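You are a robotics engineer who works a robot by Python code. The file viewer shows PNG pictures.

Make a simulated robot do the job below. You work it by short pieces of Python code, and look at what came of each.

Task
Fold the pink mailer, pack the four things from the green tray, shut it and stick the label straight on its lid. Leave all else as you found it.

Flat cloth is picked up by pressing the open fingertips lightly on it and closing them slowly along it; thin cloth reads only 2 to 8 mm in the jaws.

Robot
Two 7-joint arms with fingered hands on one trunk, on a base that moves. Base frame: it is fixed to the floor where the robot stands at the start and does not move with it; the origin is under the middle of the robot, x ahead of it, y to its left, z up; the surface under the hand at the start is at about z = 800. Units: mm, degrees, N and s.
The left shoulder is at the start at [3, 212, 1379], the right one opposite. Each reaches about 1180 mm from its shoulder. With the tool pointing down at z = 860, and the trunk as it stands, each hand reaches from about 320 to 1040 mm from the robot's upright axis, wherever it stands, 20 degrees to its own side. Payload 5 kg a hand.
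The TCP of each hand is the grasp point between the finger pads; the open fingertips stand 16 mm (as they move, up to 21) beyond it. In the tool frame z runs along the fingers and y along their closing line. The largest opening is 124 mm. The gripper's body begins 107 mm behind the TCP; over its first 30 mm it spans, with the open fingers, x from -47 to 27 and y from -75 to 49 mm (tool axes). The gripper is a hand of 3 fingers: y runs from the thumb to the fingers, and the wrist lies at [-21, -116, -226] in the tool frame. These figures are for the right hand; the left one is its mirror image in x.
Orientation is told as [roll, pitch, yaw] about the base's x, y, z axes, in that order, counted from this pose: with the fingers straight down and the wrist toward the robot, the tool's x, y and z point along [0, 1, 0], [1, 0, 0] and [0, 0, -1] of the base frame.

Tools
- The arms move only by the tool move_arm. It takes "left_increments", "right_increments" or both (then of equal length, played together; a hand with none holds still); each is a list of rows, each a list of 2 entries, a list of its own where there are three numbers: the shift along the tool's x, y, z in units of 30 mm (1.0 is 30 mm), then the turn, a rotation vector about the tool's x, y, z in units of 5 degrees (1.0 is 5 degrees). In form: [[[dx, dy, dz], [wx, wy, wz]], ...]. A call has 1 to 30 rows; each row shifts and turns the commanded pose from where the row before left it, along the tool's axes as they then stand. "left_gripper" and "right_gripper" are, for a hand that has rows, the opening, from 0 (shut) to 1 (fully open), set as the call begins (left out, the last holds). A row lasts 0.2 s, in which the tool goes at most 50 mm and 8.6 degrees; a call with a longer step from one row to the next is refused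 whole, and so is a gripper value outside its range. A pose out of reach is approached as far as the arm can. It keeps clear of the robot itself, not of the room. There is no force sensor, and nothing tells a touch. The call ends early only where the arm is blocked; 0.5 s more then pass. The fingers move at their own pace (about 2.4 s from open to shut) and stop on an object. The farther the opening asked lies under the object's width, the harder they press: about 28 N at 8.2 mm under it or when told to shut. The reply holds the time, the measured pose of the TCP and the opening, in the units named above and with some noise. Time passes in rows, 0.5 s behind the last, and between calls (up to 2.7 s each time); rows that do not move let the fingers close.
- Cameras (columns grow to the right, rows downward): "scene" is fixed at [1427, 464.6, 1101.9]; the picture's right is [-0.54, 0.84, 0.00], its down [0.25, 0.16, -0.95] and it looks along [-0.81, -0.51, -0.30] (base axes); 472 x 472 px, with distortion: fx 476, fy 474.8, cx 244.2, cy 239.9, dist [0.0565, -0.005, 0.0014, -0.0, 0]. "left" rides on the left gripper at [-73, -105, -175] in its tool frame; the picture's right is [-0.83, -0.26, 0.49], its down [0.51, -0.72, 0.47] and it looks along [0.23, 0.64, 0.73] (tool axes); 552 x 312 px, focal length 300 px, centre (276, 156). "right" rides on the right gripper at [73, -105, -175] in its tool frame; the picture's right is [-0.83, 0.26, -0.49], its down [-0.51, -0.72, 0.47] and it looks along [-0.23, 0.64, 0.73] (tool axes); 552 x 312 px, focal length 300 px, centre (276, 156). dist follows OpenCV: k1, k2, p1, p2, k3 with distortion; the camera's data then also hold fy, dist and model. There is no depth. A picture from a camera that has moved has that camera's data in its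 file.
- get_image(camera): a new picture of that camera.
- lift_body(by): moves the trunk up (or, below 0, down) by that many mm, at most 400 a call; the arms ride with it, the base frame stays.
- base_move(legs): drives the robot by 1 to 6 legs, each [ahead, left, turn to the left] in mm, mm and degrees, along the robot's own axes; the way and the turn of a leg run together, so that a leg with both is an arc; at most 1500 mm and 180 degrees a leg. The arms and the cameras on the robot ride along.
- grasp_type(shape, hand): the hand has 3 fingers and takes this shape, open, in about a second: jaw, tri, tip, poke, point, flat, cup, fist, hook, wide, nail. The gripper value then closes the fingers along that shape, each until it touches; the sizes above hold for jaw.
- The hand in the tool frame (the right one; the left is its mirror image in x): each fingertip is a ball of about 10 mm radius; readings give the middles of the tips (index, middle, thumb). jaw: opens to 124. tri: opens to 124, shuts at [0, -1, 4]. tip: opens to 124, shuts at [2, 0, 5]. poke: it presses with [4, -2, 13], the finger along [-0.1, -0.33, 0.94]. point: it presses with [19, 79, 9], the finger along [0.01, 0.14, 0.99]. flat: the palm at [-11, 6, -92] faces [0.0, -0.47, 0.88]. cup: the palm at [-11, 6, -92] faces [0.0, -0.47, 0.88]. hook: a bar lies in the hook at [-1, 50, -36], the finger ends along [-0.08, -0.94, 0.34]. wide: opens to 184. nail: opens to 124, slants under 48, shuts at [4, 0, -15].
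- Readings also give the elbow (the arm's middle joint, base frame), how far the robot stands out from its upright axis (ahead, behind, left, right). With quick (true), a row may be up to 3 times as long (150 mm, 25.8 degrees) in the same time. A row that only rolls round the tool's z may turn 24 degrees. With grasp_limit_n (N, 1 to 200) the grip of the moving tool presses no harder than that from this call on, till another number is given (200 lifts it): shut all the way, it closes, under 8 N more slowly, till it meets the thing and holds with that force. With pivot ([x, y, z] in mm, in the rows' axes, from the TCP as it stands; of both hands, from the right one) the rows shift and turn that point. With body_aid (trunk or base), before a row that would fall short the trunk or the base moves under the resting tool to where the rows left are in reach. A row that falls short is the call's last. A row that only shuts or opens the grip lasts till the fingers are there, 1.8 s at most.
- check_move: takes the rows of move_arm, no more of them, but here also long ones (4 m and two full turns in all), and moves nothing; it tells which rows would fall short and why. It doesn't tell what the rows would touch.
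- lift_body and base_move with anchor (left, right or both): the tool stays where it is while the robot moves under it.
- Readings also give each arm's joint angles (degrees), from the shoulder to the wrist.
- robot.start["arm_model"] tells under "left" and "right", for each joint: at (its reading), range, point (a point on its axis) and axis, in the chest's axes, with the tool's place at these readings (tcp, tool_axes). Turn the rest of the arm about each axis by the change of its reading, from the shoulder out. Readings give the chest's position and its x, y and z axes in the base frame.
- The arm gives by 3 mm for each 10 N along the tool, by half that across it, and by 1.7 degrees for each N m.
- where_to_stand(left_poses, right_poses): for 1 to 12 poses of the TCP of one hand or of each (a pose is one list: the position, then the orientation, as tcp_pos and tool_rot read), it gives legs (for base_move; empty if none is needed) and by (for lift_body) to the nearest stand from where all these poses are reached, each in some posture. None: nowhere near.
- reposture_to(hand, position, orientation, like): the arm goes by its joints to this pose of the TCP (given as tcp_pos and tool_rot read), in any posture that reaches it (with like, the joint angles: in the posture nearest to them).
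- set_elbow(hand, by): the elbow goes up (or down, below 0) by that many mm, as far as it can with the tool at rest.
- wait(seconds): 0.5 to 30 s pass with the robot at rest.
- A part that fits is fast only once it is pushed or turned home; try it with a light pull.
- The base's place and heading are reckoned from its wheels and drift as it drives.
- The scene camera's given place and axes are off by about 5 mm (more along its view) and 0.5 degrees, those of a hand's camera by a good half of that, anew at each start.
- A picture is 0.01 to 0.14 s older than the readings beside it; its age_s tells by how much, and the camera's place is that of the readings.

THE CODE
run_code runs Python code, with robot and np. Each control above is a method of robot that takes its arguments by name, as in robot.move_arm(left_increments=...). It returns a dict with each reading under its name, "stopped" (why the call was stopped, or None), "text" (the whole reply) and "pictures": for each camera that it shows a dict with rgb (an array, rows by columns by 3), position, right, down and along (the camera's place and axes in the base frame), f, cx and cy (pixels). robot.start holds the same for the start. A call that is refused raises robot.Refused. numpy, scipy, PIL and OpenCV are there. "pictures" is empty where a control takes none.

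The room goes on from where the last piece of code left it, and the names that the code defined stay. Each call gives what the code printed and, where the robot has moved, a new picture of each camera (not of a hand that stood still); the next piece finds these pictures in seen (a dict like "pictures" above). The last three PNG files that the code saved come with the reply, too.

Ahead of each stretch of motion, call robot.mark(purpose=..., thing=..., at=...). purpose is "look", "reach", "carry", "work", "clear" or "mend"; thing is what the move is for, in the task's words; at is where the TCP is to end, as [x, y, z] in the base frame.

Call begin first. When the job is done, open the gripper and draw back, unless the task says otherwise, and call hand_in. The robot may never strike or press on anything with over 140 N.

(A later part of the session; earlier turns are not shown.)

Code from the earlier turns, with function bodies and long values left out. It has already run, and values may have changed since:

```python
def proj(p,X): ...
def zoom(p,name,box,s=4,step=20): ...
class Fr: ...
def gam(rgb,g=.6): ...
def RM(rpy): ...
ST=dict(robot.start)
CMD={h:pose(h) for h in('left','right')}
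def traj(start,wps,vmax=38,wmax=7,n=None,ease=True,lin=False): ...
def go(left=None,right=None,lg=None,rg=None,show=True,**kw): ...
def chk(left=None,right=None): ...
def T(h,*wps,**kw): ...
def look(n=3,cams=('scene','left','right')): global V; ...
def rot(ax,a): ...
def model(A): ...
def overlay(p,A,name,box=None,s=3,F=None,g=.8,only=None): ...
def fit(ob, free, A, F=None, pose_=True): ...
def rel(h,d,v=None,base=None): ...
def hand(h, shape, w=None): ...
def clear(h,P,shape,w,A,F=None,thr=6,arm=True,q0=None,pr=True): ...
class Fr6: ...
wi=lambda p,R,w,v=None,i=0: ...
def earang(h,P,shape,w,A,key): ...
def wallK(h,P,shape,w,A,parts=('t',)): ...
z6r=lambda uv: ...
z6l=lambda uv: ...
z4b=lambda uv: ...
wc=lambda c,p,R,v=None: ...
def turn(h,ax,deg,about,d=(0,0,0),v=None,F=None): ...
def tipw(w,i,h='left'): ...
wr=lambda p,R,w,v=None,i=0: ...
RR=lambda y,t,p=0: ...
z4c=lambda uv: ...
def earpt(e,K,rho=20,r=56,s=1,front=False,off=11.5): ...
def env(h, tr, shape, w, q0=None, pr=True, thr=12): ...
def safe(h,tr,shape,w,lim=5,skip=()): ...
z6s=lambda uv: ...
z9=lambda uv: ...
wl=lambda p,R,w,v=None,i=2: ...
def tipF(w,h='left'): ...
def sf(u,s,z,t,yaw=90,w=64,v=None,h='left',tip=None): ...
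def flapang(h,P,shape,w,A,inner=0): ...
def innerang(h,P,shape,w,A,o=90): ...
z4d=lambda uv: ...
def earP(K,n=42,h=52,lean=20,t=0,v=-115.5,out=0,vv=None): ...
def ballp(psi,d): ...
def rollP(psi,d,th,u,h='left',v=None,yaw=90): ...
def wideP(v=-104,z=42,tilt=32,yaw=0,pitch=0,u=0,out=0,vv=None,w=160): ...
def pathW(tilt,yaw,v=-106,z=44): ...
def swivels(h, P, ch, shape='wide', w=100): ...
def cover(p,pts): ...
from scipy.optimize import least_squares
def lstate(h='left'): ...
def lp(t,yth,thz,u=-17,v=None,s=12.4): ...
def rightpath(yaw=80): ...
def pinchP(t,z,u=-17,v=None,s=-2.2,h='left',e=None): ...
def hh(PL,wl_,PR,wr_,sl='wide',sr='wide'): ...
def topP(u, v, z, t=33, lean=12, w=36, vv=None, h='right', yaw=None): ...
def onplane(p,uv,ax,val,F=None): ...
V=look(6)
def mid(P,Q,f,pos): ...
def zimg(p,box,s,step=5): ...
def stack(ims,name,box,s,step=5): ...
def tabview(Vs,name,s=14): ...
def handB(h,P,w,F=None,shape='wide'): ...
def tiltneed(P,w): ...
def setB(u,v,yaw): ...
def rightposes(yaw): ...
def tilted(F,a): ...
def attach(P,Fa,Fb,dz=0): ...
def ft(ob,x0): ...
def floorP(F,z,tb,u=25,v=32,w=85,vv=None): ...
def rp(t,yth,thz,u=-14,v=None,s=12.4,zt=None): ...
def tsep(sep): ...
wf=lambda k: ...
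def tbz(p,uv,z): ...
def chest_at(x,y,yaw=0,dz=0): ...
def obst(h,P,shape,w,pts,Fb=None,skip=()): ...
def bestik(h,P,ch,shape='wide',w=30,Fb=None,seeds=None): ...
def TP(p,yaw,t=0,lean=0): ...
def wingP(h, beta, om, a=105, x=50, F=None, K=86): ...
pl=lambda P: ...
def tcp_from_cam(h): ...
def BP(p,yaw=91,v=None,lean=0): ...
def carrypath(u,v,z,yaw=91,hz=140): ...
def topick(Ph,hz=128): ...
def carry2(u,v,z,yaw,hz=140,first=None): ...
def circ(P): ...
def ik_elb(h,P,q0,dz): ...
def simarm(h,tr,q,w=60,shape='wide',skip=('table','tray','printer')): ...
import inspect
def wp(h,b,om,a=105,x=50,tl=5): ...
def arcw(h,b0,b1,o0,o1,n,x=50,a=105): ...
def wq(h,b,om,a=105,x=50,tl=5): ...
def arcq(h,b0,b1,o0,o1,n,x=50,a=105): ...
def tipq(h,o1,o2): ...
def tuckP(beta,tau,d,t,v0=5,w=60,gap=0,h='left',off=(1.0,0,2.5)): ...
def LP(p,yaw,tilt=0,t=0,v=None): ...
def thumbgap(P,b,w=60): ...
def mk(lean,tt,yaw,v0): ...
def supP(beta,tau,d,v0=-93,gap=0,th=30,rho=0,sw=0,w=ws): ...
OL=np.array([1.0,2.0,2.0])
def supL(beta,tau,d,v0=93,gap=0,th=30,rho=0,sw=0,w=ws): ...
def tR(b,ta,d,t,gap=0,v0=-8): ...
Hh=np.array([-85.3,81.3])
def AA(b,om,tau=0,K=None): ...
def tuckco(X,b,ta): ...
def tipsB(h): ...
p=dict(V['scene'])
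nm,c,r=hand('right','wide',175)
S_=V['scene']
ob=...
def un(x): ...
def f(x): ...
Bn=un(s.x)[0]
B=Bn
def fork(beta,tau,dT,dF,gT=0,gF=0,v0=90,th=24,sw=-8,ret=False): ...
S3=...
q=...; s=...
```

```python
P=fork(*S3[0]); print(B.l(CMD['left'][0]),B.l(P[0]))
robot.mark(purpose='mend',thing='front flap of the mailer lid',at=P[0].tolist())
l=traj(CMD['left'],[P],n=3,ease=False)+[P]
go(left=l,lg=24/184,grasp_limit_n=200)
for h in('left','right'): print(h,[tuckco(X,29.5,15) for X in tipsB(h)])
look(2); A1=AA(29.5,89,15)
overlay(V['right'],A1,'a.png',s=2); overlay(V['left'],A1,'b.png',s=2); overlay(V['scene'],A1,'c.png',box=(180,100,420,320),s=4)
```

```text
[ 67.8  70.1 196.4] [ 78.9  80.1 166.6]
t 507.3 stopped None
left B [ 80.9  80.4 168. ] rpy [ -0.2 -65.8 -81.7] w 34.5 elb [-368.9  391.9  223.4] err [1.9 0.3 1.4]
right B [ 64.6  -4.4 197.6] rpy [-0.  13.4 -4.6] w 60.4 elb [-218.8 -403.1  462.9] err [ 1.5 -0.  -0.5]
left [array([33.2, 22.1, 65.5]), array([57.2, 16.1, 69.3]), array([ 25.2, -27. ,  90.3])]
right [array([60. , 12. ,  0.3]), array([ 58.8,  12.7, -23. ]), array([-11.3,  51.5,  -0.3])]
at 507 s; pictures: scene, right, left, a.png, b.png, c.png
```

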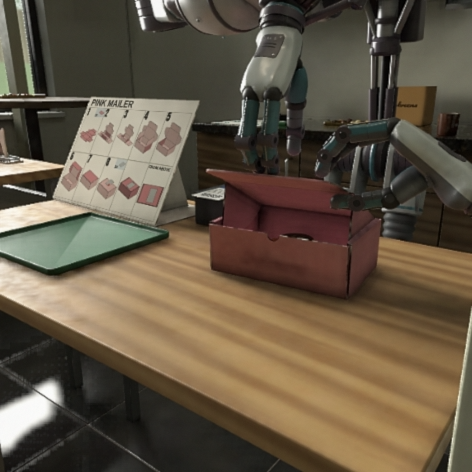

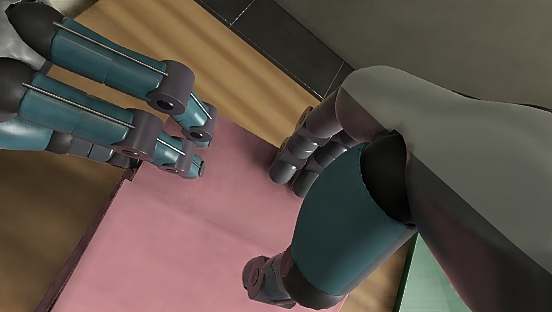

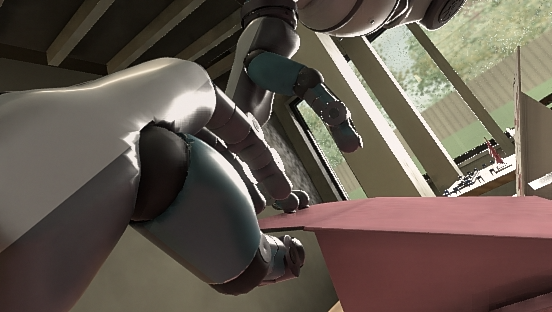

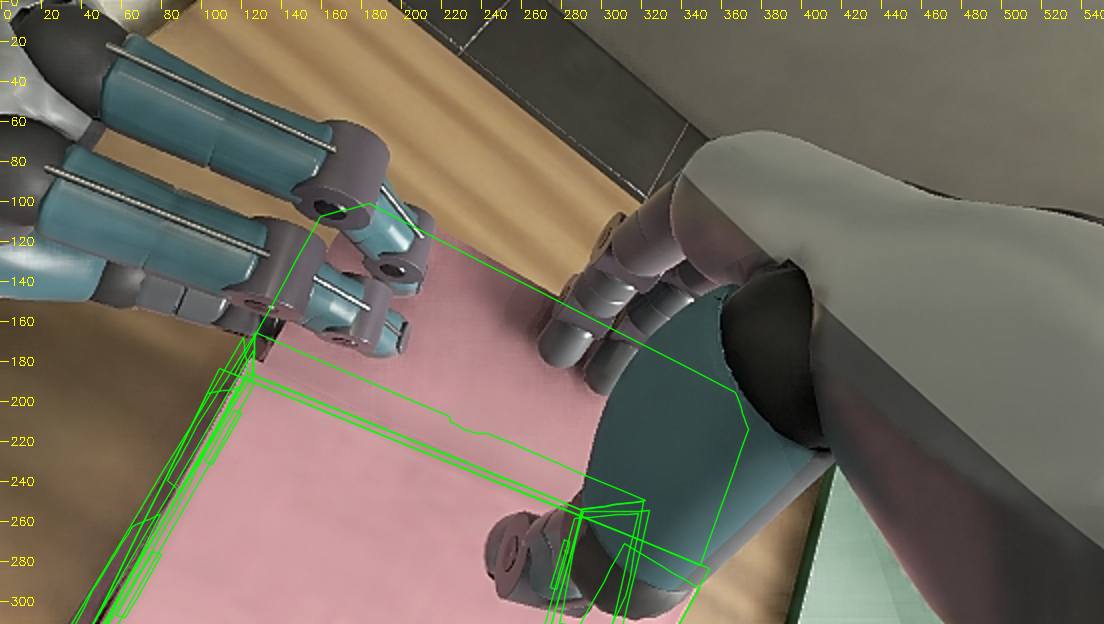

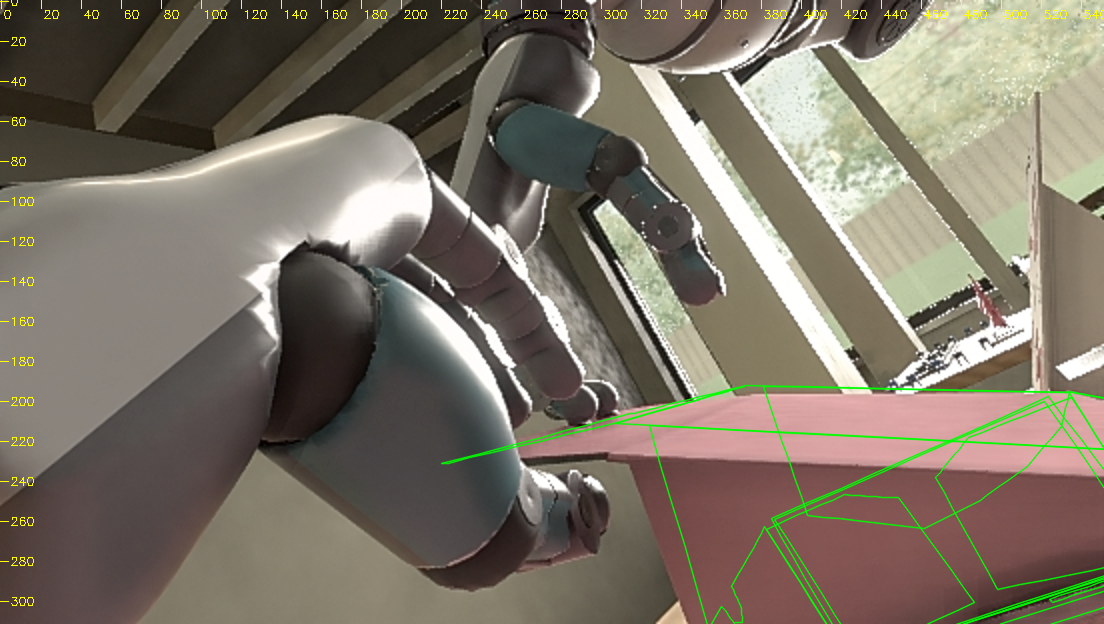

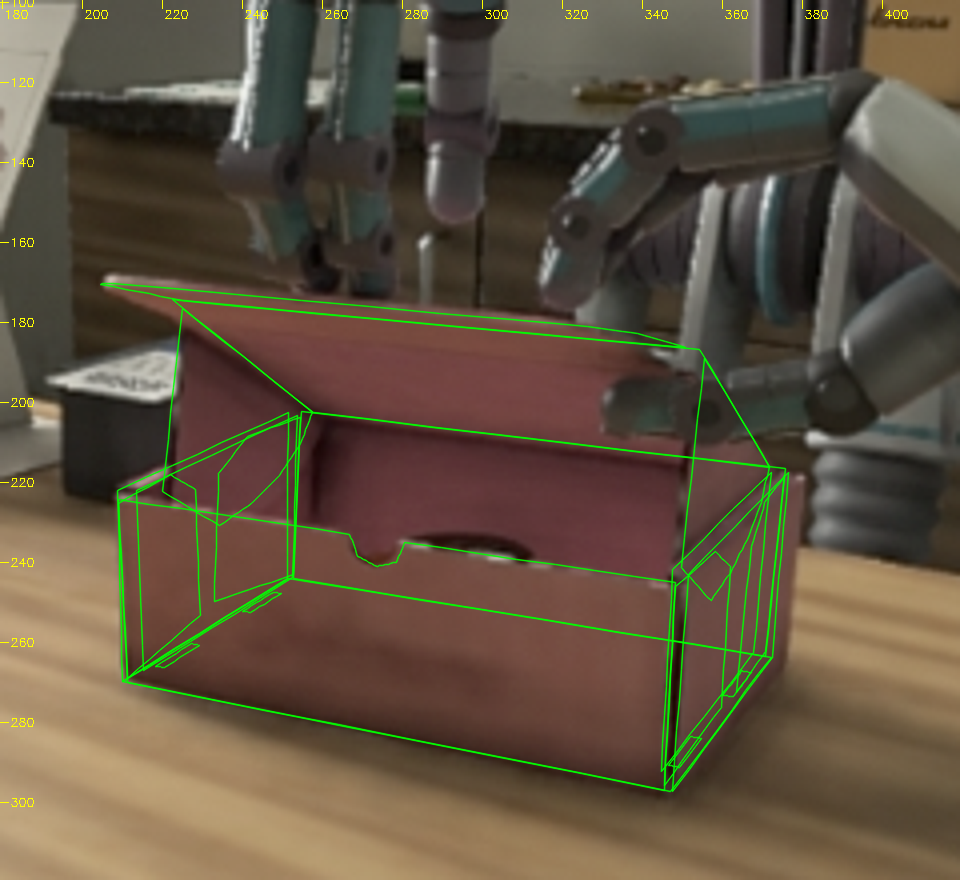

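```python
p=dict(V['scene']); p['rgb']=gam(p['rgb'],0.7); zoom(p,'a.png',(195,140,395,310),s=5,step=10)
zoom(V['left'],'c.png',(240,180,552,312),s=3,step=10); zoom(V['right'],'b.png',(90,140,190,220),s=8,step=10)
```

```text
at 507 s; pictures: a.png, c.png, b.png
```

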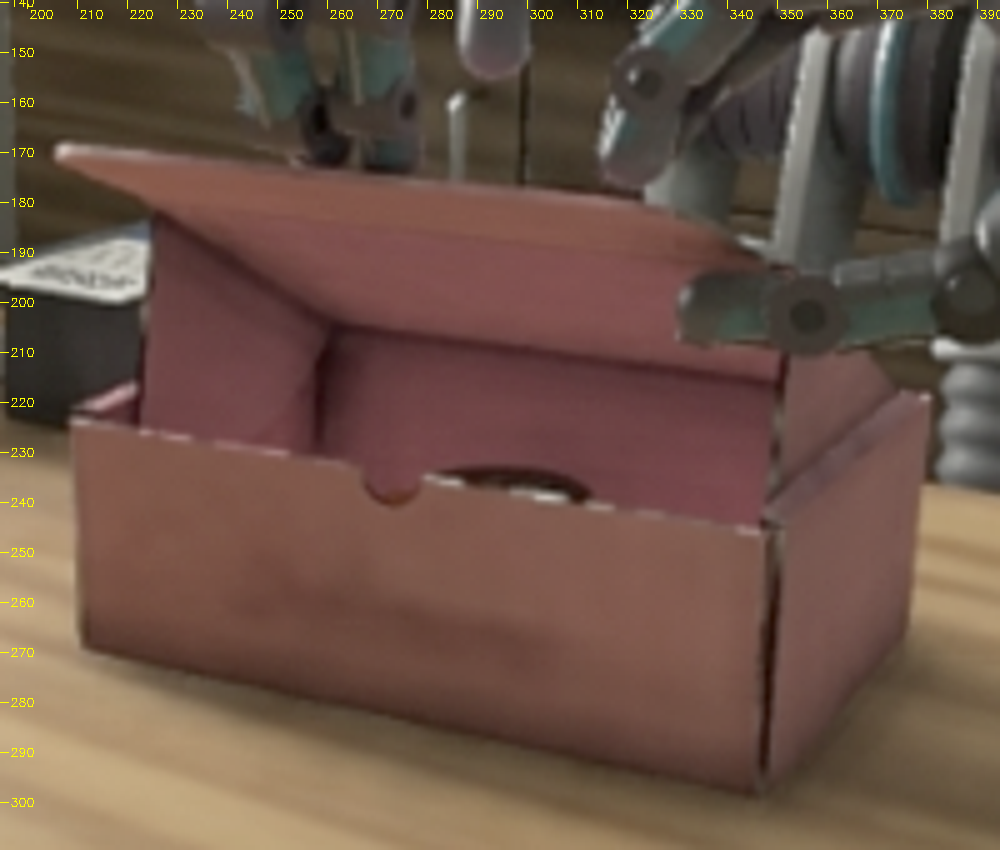

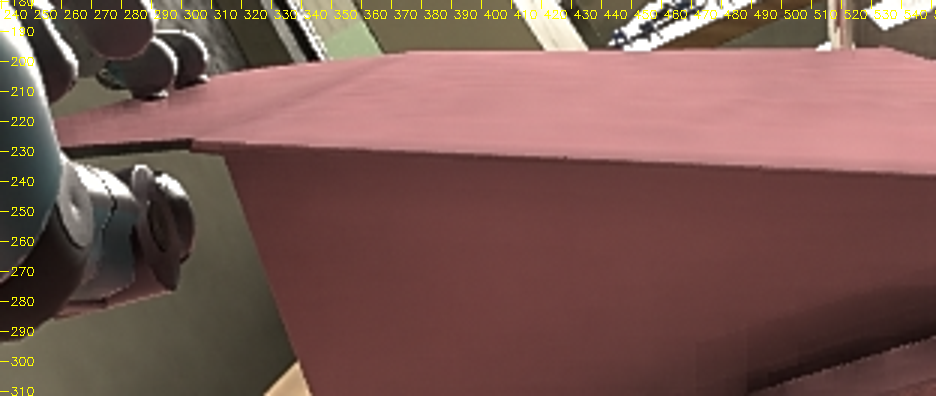

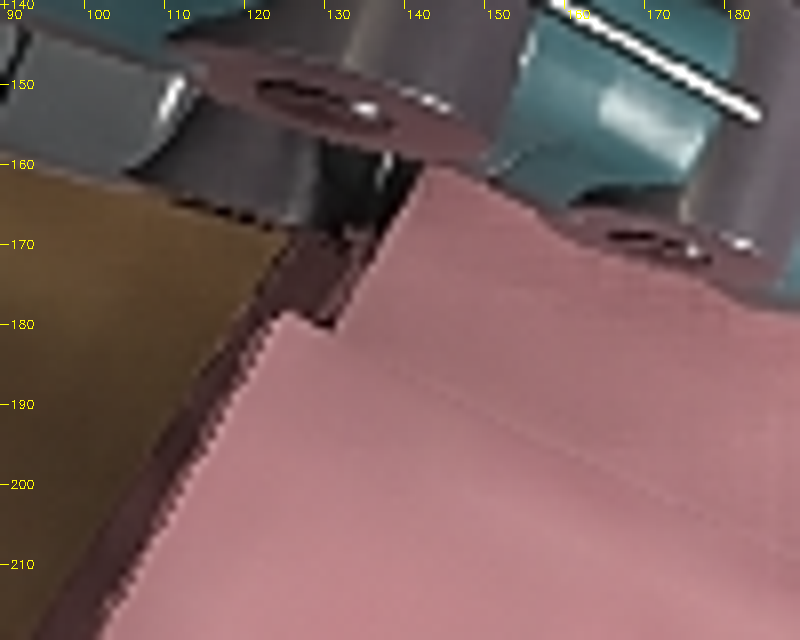

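```python
S_=V['scene']
ob=[(S_,'base',(78,-118),(211,269)),(S_,'base',(78,119),(348,298.5)),(S_,'base',(-78,119),(375.5,266)),(S_,'F',(159.5,-114.5),(208.8,223)),(S_,'F',(159.5,114.5),(346.5,246)),(S_,'oL',(-77.5,201),(379.5,219)),
(V['left'],'lid',(-314,107),(304.5,228)),(V['left'],'lid',(-314,-107),(364,198)),(V['left'],'lid',(-161,-107),(534,196.5)),(S_,'tuck',(-382,-96),(206,169.5)),(V['right'],'lid',(-314,107),(124.5,178.5))]
Bn,An=fit(ob,['lid','tuck','K'],AA(28,89,8)); print(B.l(Bn.c),180-An['K']-An['lid'])
B_=B; B=Bn
for h in('left','right'): print(h,[tuckco(X,180-An['K']-An['lid'],An['tuck']) for X in tipsB(h)])
B=B_
```

```text
fit [740.  129.8 803.1] 4.52 {'lid': 63.8, 'tuck': 4.3, 'K': 89.5} res [-1.4 -0.2 -0.9 -1.5 -2.2 -2.3  0.2  0.6  0.3 -1.3 -3.  -1.7 -2.4 -0.4  7.   1.4 -1.3  0.  -1.7 -0.3 -3.5 -1.6]
[-2.7 -1.6  0. ] 26.651928439280397
left [array([36.8, 24.2, 68. ]), array([59.7, 15.1, 72.2]), array([ 21.9, -23.2,  92.9])]
right [array([62.7, 10.3,  3.2]), array([ 62. ,  11. , -20.1]), array([-2.5, 59.2,  1.6])]
at 507 s; pictures: none, as the robot has not moved
```

```python
ob2=ob[:7]+ob[9:]+[(S_,'lid',(-161,107),(373.5,217.5)),(S_,'lid',(-161,-107),(260,204))]
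Bn,An=fit(ob2,['lid','tuck','K'],AA(28,89,8)); print(B.l(Bn.c),180-An['K']-An['lid'])
overlay(V['right'],An,'a.png',s=2,F=Bn); overlay(V['left'],An,'b.png',s=2,F=Bn); overlay(V['scene'],An,'c.png',box=(195,140,395,310),s=5,F=Bn)
```

```text
fit [739.3 130.9 803.1] 2.7 {'lid': 66.5, 'tuck': 4.6, 'K': 87.1} res [-0.6 -1.1 -2.5 -0.9 -0.6 -1.4  0.9 -0.2 -1.4 -0.8 -1.3 -1.  -0.8  0.6 -0.8 -0.1 -2.8 -0.6 -0.9 -0.6  1.  -1.7]
[-3.3 -0.4  0. ] 26.339056238757934
at 507 s; pictures: a.png, b.png, c.png
```

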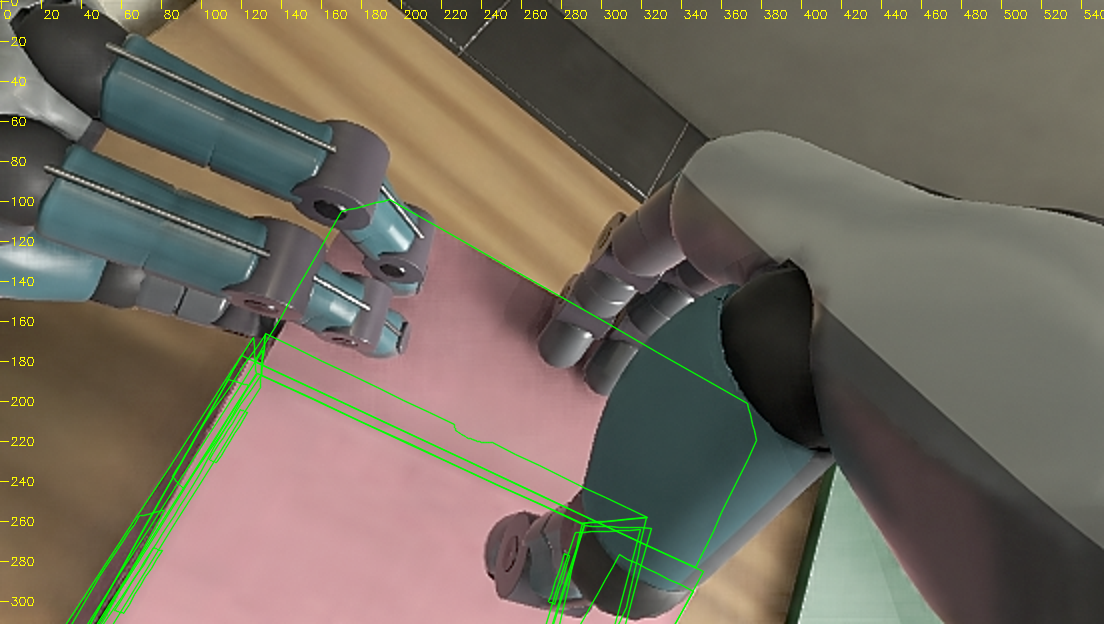

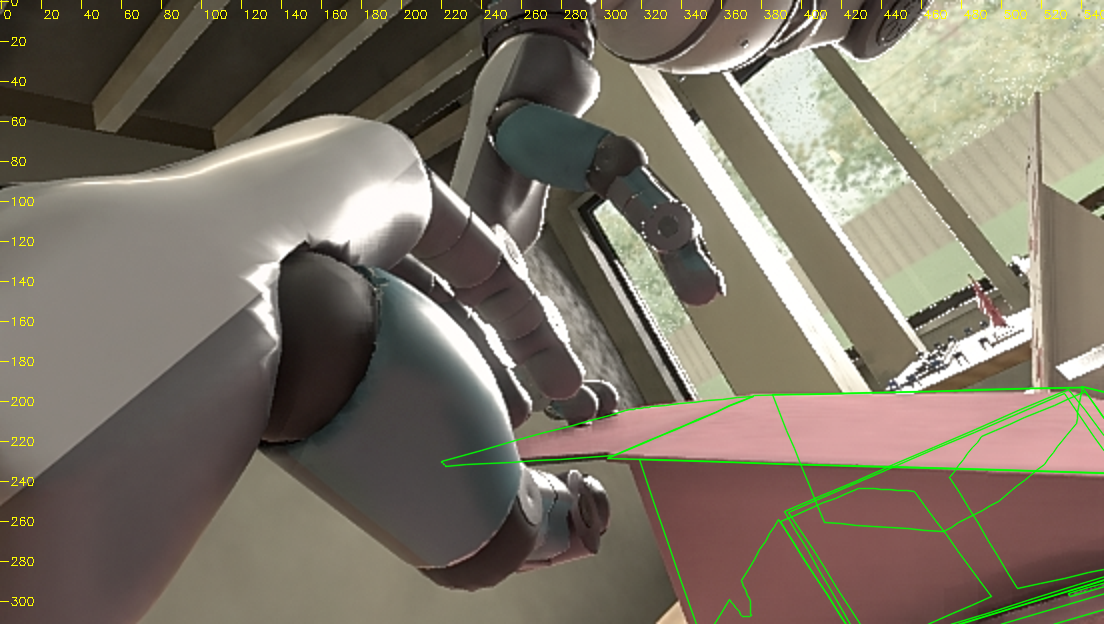

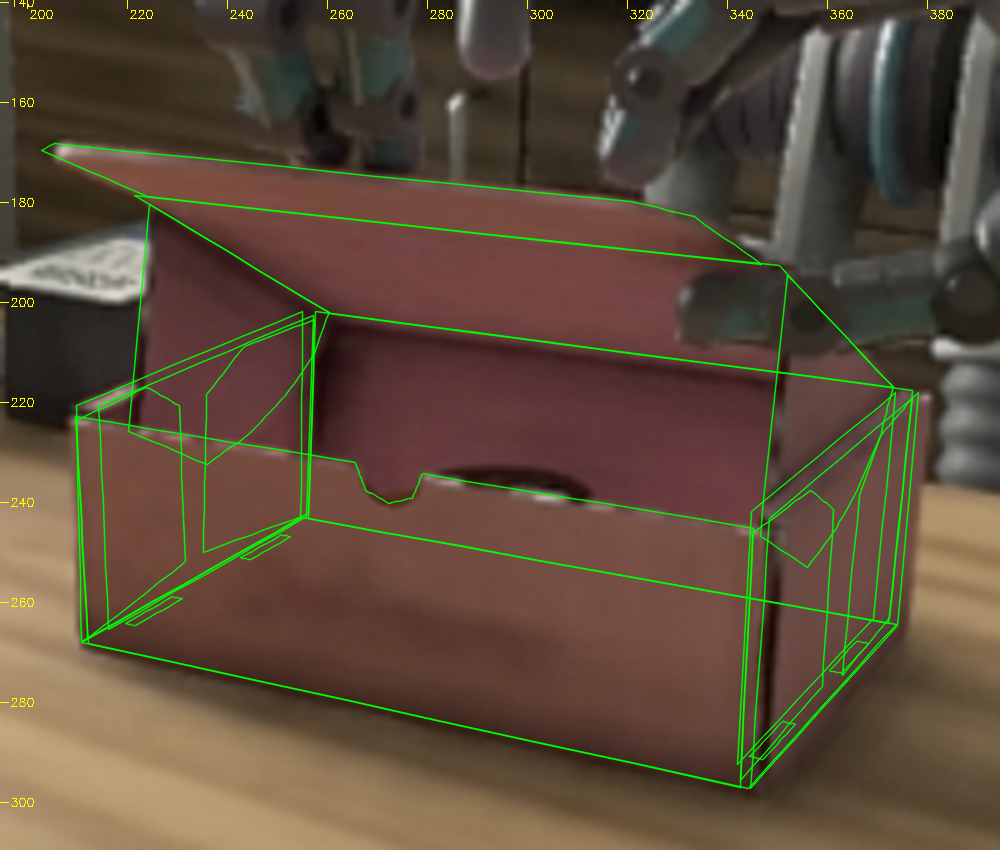

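```python
B=Fr(Bn.w([3,2,0]),Bn.yaw)
for h in('left','right'): print(h,[tuckco(X,26.4,4.6) for X in tipsB(h)])
def span(beta,tau,d,v0=-5,zT=72,uT=-102,gap=0,up=0,ret=False):
    b=np.radians(beta); e=np.radians(beta-tau); Cc=Hh+153*np.array([np.cos(b),np.sin(b)])
    XF=Cc+d*np.array([np.cos(e),np.sin(e)])+(10.9+gap)*np.array([-np.sin(e),np.cos(e)]); XT=np.array([uT,zT])
    Rr=lambda t:RM([0,-t,0])
    s=least_squares(lambda x:(Rr(x[0])@(tipF(x[1],'right')-tipw(x[1],2,'right')))[[0,2]]-(XF-XT),[20,170]); t,w=s.x
    R=B.R@Rr(t); P=(B.w([XT[0],v0,XT[1]+up])-R@tipw(w,2,'right'),R)
    return (P,t,w) if ret else P
Ps,t,w=span(35.5,78,54,ret=True); print(t,w)
Pw=rel('right',(-3,0,45),base=Ps)
r4=T('right',rel('right',(0,-4,22),18),LP((25,-10,205),0,0,5),Pw)
q=simarm('right',r4,np.array(ST['right_joint angles']),w=184)
for P in r4: print(np.round(B.l(P[0])),hh(fork(*S3[3]),14,P,184)[0],end=' '); clear('right',P,'wide',184,AA(35.5,89,50),thr=10,arm=False)
for s in[(35.5,78,54),(34.5,90,50),(33.5,102,47),(28,102,47),(22.5,102,47)]:
    P,t,w=span(*s,ret=True); print(s,round(t,1),round(w),np.round(B.l(P[0])),hh(fork(*S3[-1]),10,P,w)[0],end=' '); q=clear('right',P,'wide',w,AA(s[0],89,s[1]),thr=10,q0=q)
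```

```text
left [array([32.3, 26.9, 67.3]), array([55.2, 18. , 72.2]), array([ 17.1, -20.3,  92.3])]
right [array([60.3, 12.4,  3.4]), array([ 60.2,  12.9, -19.9]), array([-5.3, 60.7, -0.7])]
20.86960851923349 179.9047422492003
right worst 7 ((44, 'card', 'forearm'), 0, 393, [73, 25, -100, 111, 4, -83, 97]) max e 0 q6 -83 end (393, [73, 25, -100, 111, 4, -83, 97])
[ 64.  -5. 209.] 79     
[ 63.  -7. 220.] 84     
[ 55.  -9. 218.] 83     
[ 39. -10. 212.] 78     
[ 25. -10. 205.] 72     
[ 13.  -9. 186.] 64     
[  2.  -7. 153.] 55     
[ -3.  -5. 134.] 49     
(35.5, 78, 54) 20.9 180 [ 0. -5. 89.] 49 K:t2 -0,t3 -3 | lid:i1 7,m1 7,t2 -1,t3 -3 | tuck:i1 7,i2 6,i3 -1,m1 7,m2 6,m3 -1 | card:forearm 19    q [70, 24, -101, 107, 1, -80, 99] e 0.0 elbTB [-231, -521, 373]
(34.5, 90, 50) 19.3 169 [-6. -5. 88.] 49 K:t2 2,t3 -1 | lid:i1 3,i2 6,m1 3,m2 5,t2 2,t3 -1 | tuck:i1 3,i2 3,i3 -1,m1 3,m2 3,m3 -1 | card:forearm 21    q [71, 24, -101, 108, 3, -80, 98] e 0.0 elbTB [-231, -522, 374]
(33.5, 102, 47) 18.1 159 [-12.  -5.  88.] 50 K:t2 4,t3 -0 | lid:i1 0,i2 -2,m1 -1,m2 -3,t2 4,t3 -0 | tuck:i1 0,i2 -2,i3 -1,m1 -1,m2 -3,m3 -1 | card:forearm 22    q [71, 25, -101, 108, 4, -81, 98] e 0.0 elbTB [-231, -523, 375]
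(28, 102, 47) 13.2 158 [-11.  -5.  81.] 49 K:t2 2,t3 -1 | lid:i1 0,i2 -2,m1 -1,m2 -3,t2 2,t3 -1 | tuck:i1 0,i2 -2,i3 -0,m1 -1,m2 -3,m3 -0    q [71, 24, -100, 107, 10, -79, 96] e 0.0 elbTB [-229, -521, 379]
(22.5, 102, 47) 8.2 158 [-11.  -5.  73.] 48 F:i3 7,m3 5 | K:t2 1,t3 -2 | lid:i1 -0,i2 -2,m1 -1,m2 -3,t2 1,t3 -2 | tuck:i1 -0,i2 -2,i3 -0,m1 -1,m2 -3,m3 -0    q [72, 24, -99, 105, 16, -77, 93] e 0.0 elbTB [-226, -519, 382]
at 507 s; pictures: none, as the robot has not moved
```

```python
S3=[(27.5,9,23,54,0,0),(29,17,25,55,0,0),(31,27,27,56,0,0),(32.5,38,30,58,0,0),(34,48,33,60,0,0)]
l=[fork(*S3[0])]*3+[fork(*s) for s in S3[1:]]+[fork(*S3[-1])]*2
Ps,t,w=span(35.5,78,52,zT=74,ret=True)
Pw=rel('right',(-3,0,62),base=Ps)
r4=[CMD['right']]+T('right',rel('right',(0,-4,22),18),LP((25,-10,205),0,0,5),Pw,n=len(l)-1)
print(len(l),len(r4),[round(fork(*s,ret=True)[2]) for s in S3])
safe('right',r4,'wide',184,lim=25,skip=())
robot.mark(purpose='work',thing='front flap of the mailer lid',at=l[-1][0].tolist())
go(left=l,right=r4,lg=9/184,rg=1.0)
print([tuckco(X,34,48) for X in tipsB('left')],ST['left_fingertips'],ST['right_fingertips'])
look(2); A1=AA(34,89,48)
overlay(V['right'],A1,'a.png',s=2); overlay(V['left'],A1,'b.png',s=2); overlay(V['scene'],A1,'c.png',box=(180,100,420,320),s=4)
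```

```text
9 9 [18, 17, 16, 15, 14]
right {} q [74, 25, -99, 113, 6, -84, 96]
t 509.8 stopped None
left B [ 83.4  85.4 161.6] rpy [-52.7 -47.9 -36.4] w 11.3 elb [-369.2  381.5  234.8] err [3.5 3.2 1.8]
right B [ -3.3  -1.9 151.1] rpy [  0.2 -21.4   0.1] w 182.8 elb [-236.8 -458.3  408.2] err [ 0.6  3.1 -2.2]
[array([35.1, 10.8, 81.8]), array([61.8, 12.2, 75.4]), array([36.9, -8.4, 88.5])] [[-8.7, 4.0, 0.9], [15.1, 16.9, 5.9], [0.0, -14.4, 2.9]] [[8.4, 101.1, -18.9], [-16.2, 102.0, -18.3], [-0.2, -102.9, -19.6]]
at 510 s; pictures: scene, right, left, a.png, b.png, c.png
```

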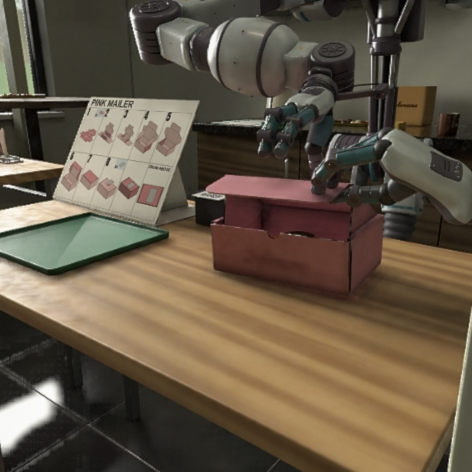

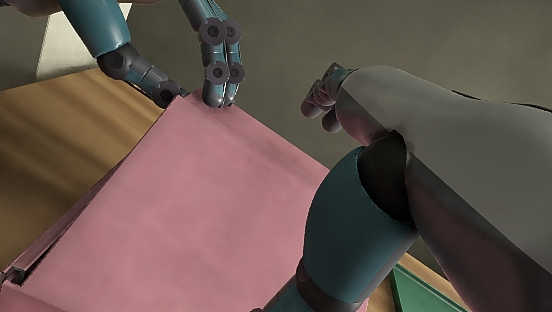

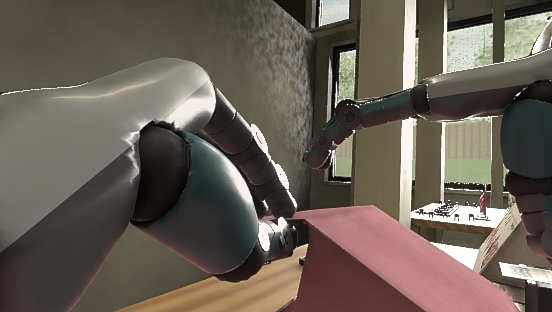

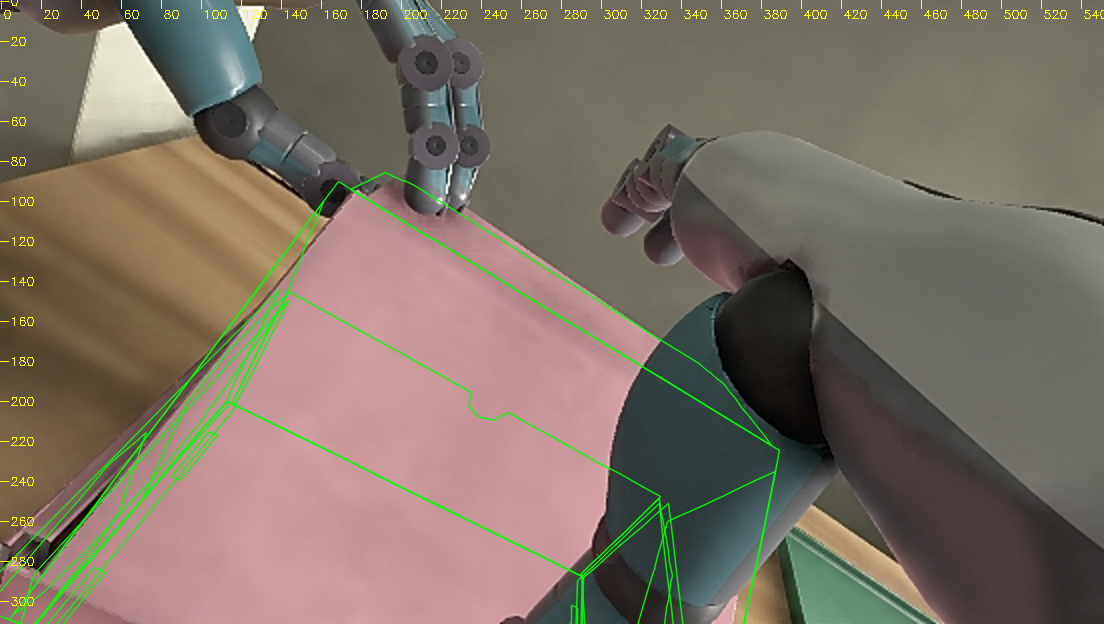

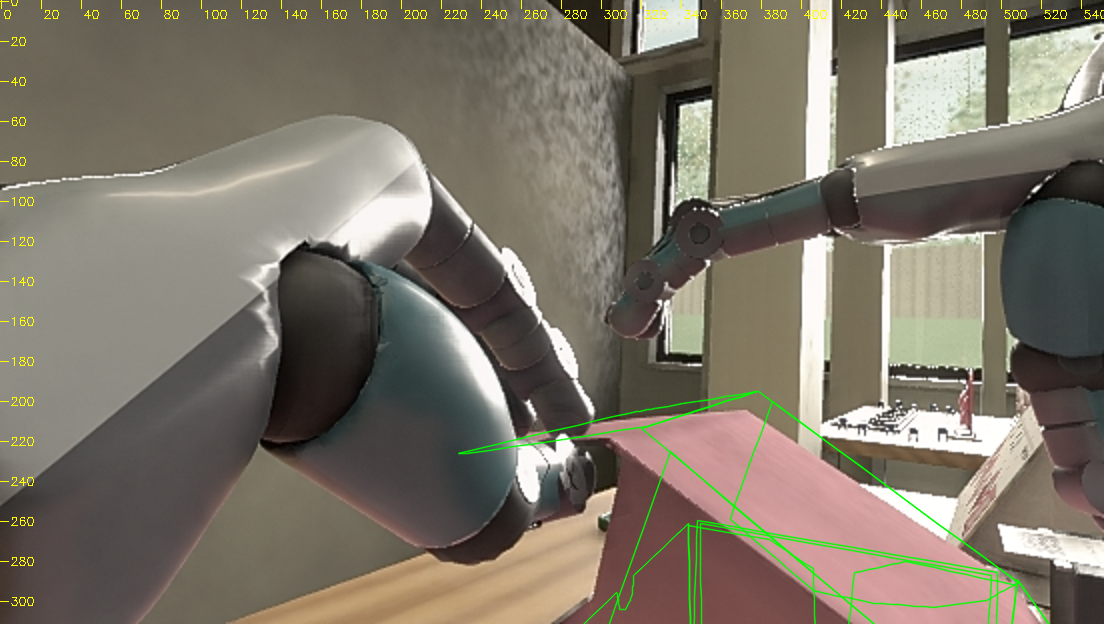

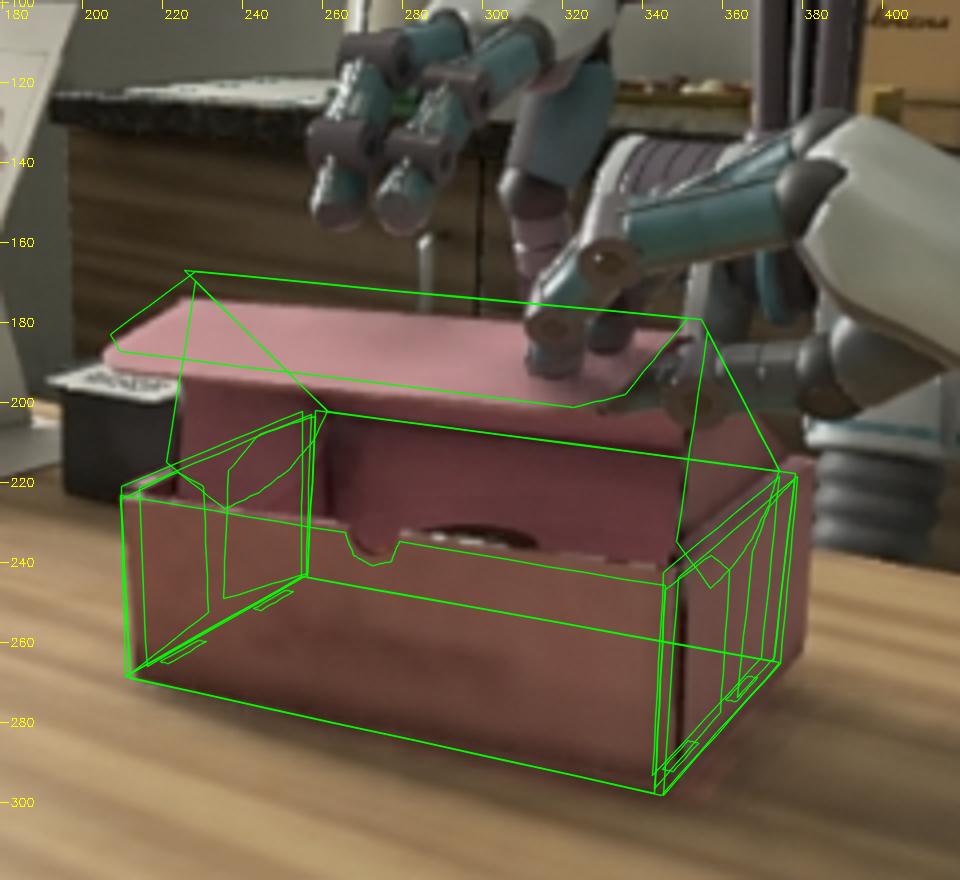

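```python
p=dict(V['scene']); p['rgb']=gam(p['rgb'],0.7); zoom(p,'a.png',(195,140,395,310),s=5,step=10)
zoom(V['left'],'c.png',(240,180,552,312),s=3,step=10); zoom(V['right'],'b.png',(0,70,240,312),s=4,step=10)
```

```text
at 510 s; pictures: a.png, c.png, b.png
```

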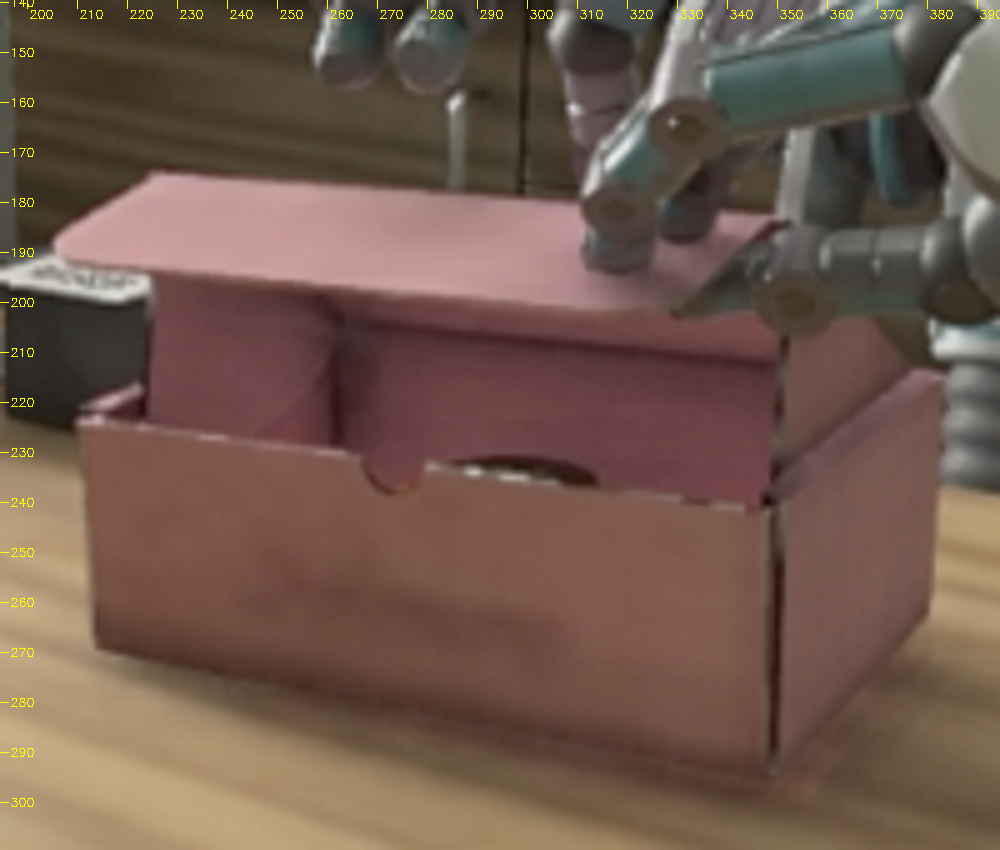

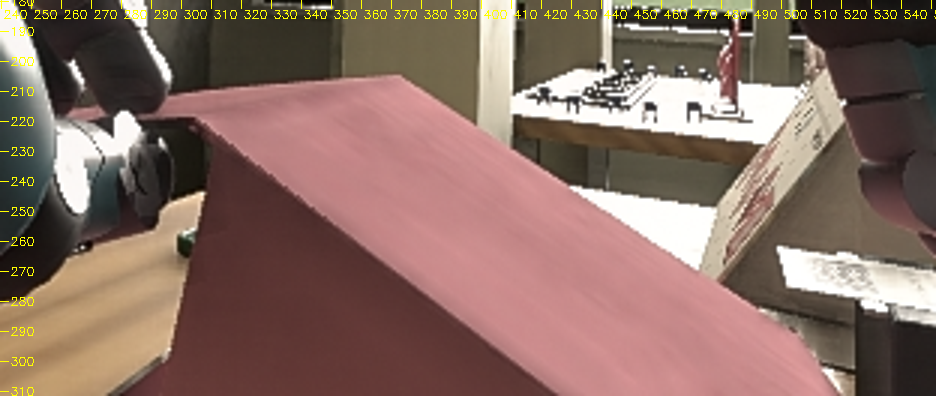

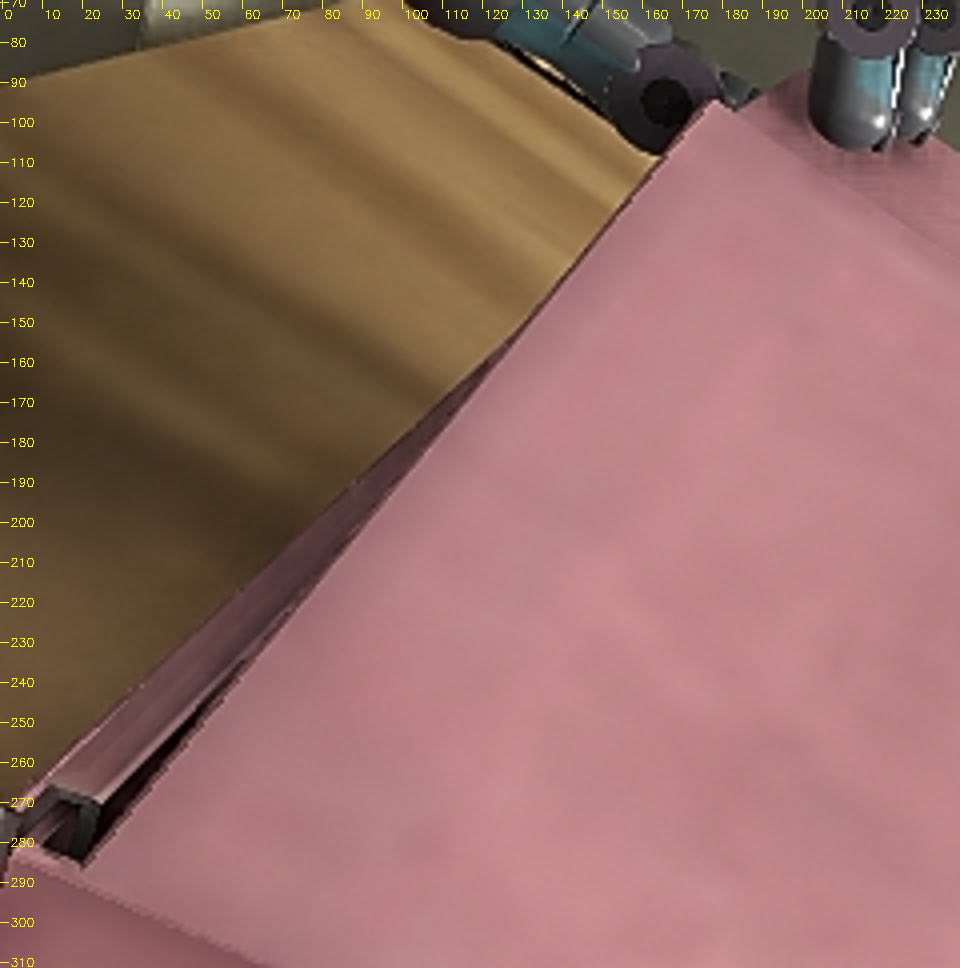

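```python
def fit6(ob,x0):
    def un(x):
        Fy=Fr(B.c+[x[0],x[1],0],B.yaw+x[2]); Q=rot((1,0,0),x[3]); piv=np.array([0,-118,-2.])
        return Fy,(lambda X:Fy.w(piv+Q@(X-piv))),AA(x[4],89,x[5],x[6])
    def f(x):
        Fy,Wd,A2=un(x); fn=model(A2)[1]; fn['base']=lambda X:np.asarray(X,float)
        return np.r_[np.concatenate([proj(p,Wd(fn[k](np.array([X[0],X[1],X[2] if len(X)>2 else 0.]))))-np.array(uv) for p,k,X,uv in ob]),.3*(x[6]-85)]
    s=least_squares(f,x0); print('dx dy dyaw roll beta tau K',s.x,'res',s.fun); return un(s.x)[0],s.x
S_=V['scene']
ob=[(S_,'base',(78,-118,-1),(213.5,269)),(S_,'base',(78,119,-1),(349,294.5)),(S_,'base',(-78,119,-1),(380.5,262)),(S_,'F',(159.5,-114.5),(210,223)),(S_,'F',(159.5,114.5),(347.5,241.5)),
(S_,'lid',(-314,-107,-1.4),(224.8,174)),(S_,'lid',(-314,107,-1.4),(352,183.5)),(V['left'],'lid',(-314,107,-1.4),(306,219.5)),(V['left'],'lid',(-314,-107,-1.4),(373,205)),(S_,'tuck',(-381,-97),(205.5,190)),(V['right'],'lid',(-314,107,-1.4),(177.5,94.5)),(V['right'],'lid',(-161,107,-1.4),(19,286)),(V['left'],'F',(159.5,114.5),(295.5,297))]
Bn,x=fit6(ob,[0,0,0,2,29,45,85])
B_=B; B=Bn; print([tuckco(X,x[4],x[5]) for X in tipsB('left')],tipsB('right')); B=B_
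```

```text
dx dy dyaw roll beta tau K [-21.3   3.8  -1.9   5.6  23.3  25.1  97.4] res [  6.   -4.1   2.6 -13.8   2.4 -10.9   5.1  -3.6  -1.5 -14.6  -6.4   7.5  -9.8  -1.4   1.5  -5.6   1.2   8.6  -6.7   0.9  12.3   3.6  -1.2   4.1 -16.7  23.3
   3.7]
[array([40.5, 28.4, 80.2]), array([67.1, 24.1, 74.7]), array([38. ,  9.2, 86.8])] [array([104.8,   5.2, 205.6]), array([106.8, -19.3, 205.3]), array([-84.9, -10. , 131.8])]
at 510 s; pictures: none, as the robot has not moved
```

```python
Bn,x=fit6(ob[:-1],[0,0,0,2,29,45,85])
B_=B; B=Bn; print([tuckco(X,x[4],x[5]) for X in tipsB('left')],tipsB('right')); B=B_
```

```text
dx dy dyaw roll beta tau K [-5.   2.4 -1.3  1.7 28.7 40.  91.3] res [-0.2 -1.1 -1.6 -0.  -1.8  0.2  1.4 -0.8 -2.  -0.7 -2.9  0.  -3.3  0.  -4.7 -2.1 -1.7 -2.1 -2.2  0.4  0.8 -2.1 -3.9  3.9  1.9]
[array([29. , 20.1, 81. ]), array([56. , 20.2, 75.2]), array([29.8,  0.7, 87.7])] [array([ 88.6,   5.9, 205.6]), array([ 90.3, -18.6, 205.3]), array([-101.3,   -7.2,  131.8])]
at 510 s; pictures: none, as the robot has not moved
```

```python
B=Bn
Cl=np.array([-78-83*np.cos(np.radians(x[6]))+153*np.cos(np.radians(x[4])),88,81.5+153*np.sin(np.radians(x[4]))+6.2]); print('crease',Cl)
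XT=tipsB('left')[2]; print(XT)
def rollP(da,dth):
    p,R=CMD['left']; e=np.radians(x[4]-x[5]); t=np.array([np.cos(e),0,np.sin(e)]); n=np.array([-np.sin(e),0,np.cos(e)])
    c1=B.w(XT+12*n+[0,-4,0]); Q1=B.R@rot(t,dth)@B.R.T; p=c1+Q1@(p-c1); R=Q1@R
    c=B.w(Cl); Q=B.R@rot((0,1,0),da)@B.R.T
    return (c+Q@(p-c),Q@R)
l=[rollP(a,b) for a,b in((2,-2.5),(6,-5),(12,-7),(18,-8.5),(24,-9),(28,-9),(29,-9))]
for P in(CMD['left'],l[-1]): print(np.round(B.l(P[0])),B.R.T@P[1][:,2])
Ae=AA(31.3,89,67,x[6])
q=clear('left',l[-1],'wide',6,Ae,thr=10,q0=np.array(ST['left_joint angles']))
safe('left',l,'wide',10,lim=15); chk(left=l)
```

```text
crease [ 58.1  88.  161.2]
[ 78.3  87.7 149.7]
[ 83.  82. 160.] [-0.1 -0.9 -0.4]
[ 79.  81. 148.] [-0.2 -1.  -0.2]
lid:t2 7,t3 8 | tuck:i3 5,m3 -6,t2 -3,t3 -3 | wL:t2 1,t3 2    q [34, 34, -32, 65, 146, -59, -42] e 0.0 elbTB [-499, 298, 234]
left {} q [34, 34, -32, 65, 145, -59, -42]
every row is in reach
left fingertips at the last pose, as now bent (base frame): [[815.0, 218.0, 961.0], [837.0, 213.0, 945.0], [803.0, 221.0, 946.0]]
at 510 s; pictures: scene
```

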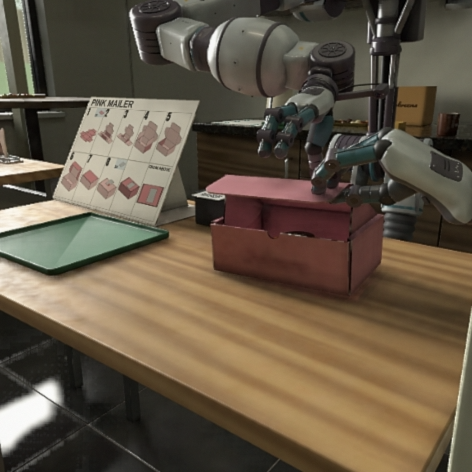

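```python
robot.mark(purpose='work',thing='front flap of the mailer lid',at=l[-1][0].tolist())
go(left=l)
print([tuckco(X,31.3,67) for X in tipsB('left')],ST['left_fingertips'])
look(3)
p=dict(V['scene']); p['rgb']=gam(p['rgb'],0.7); zoom(p,'a.png',(195,140,395,310),s=5,step=10)
zoom(V['left'],'c.png',(220,160,552,312),s=3,step=10); zoom(V['right'],'b.png',(0,70,240,312),s=4,step=10)
```

```text
t 511.6 stopped None
left B [ 81.5  82.  150.4] rpy [-77.3 -25.  -16.4] w 11.3 elb [-397.5  376.3  225. ] err [2.1 0.6 2.2]
right B [  1.6  -4.6 151.4] rpy [  0.1 -21.3   1.4] w 183.6 elb [-217.  -468.9  407.4] err [ 0.5  3.  -1.9]
[array([31.8, 22.5, 75.7]), array([56.3, 18.6, 73.4]), array([27.8, -5.3, 84.4])] [[-8.2, 8.4, 3.5], [15.1, 16.9, 5.9], [1.6, -19.4, 2.8]]
at 512 s; pictures: scene, left, a.png, c.png, b.png
```

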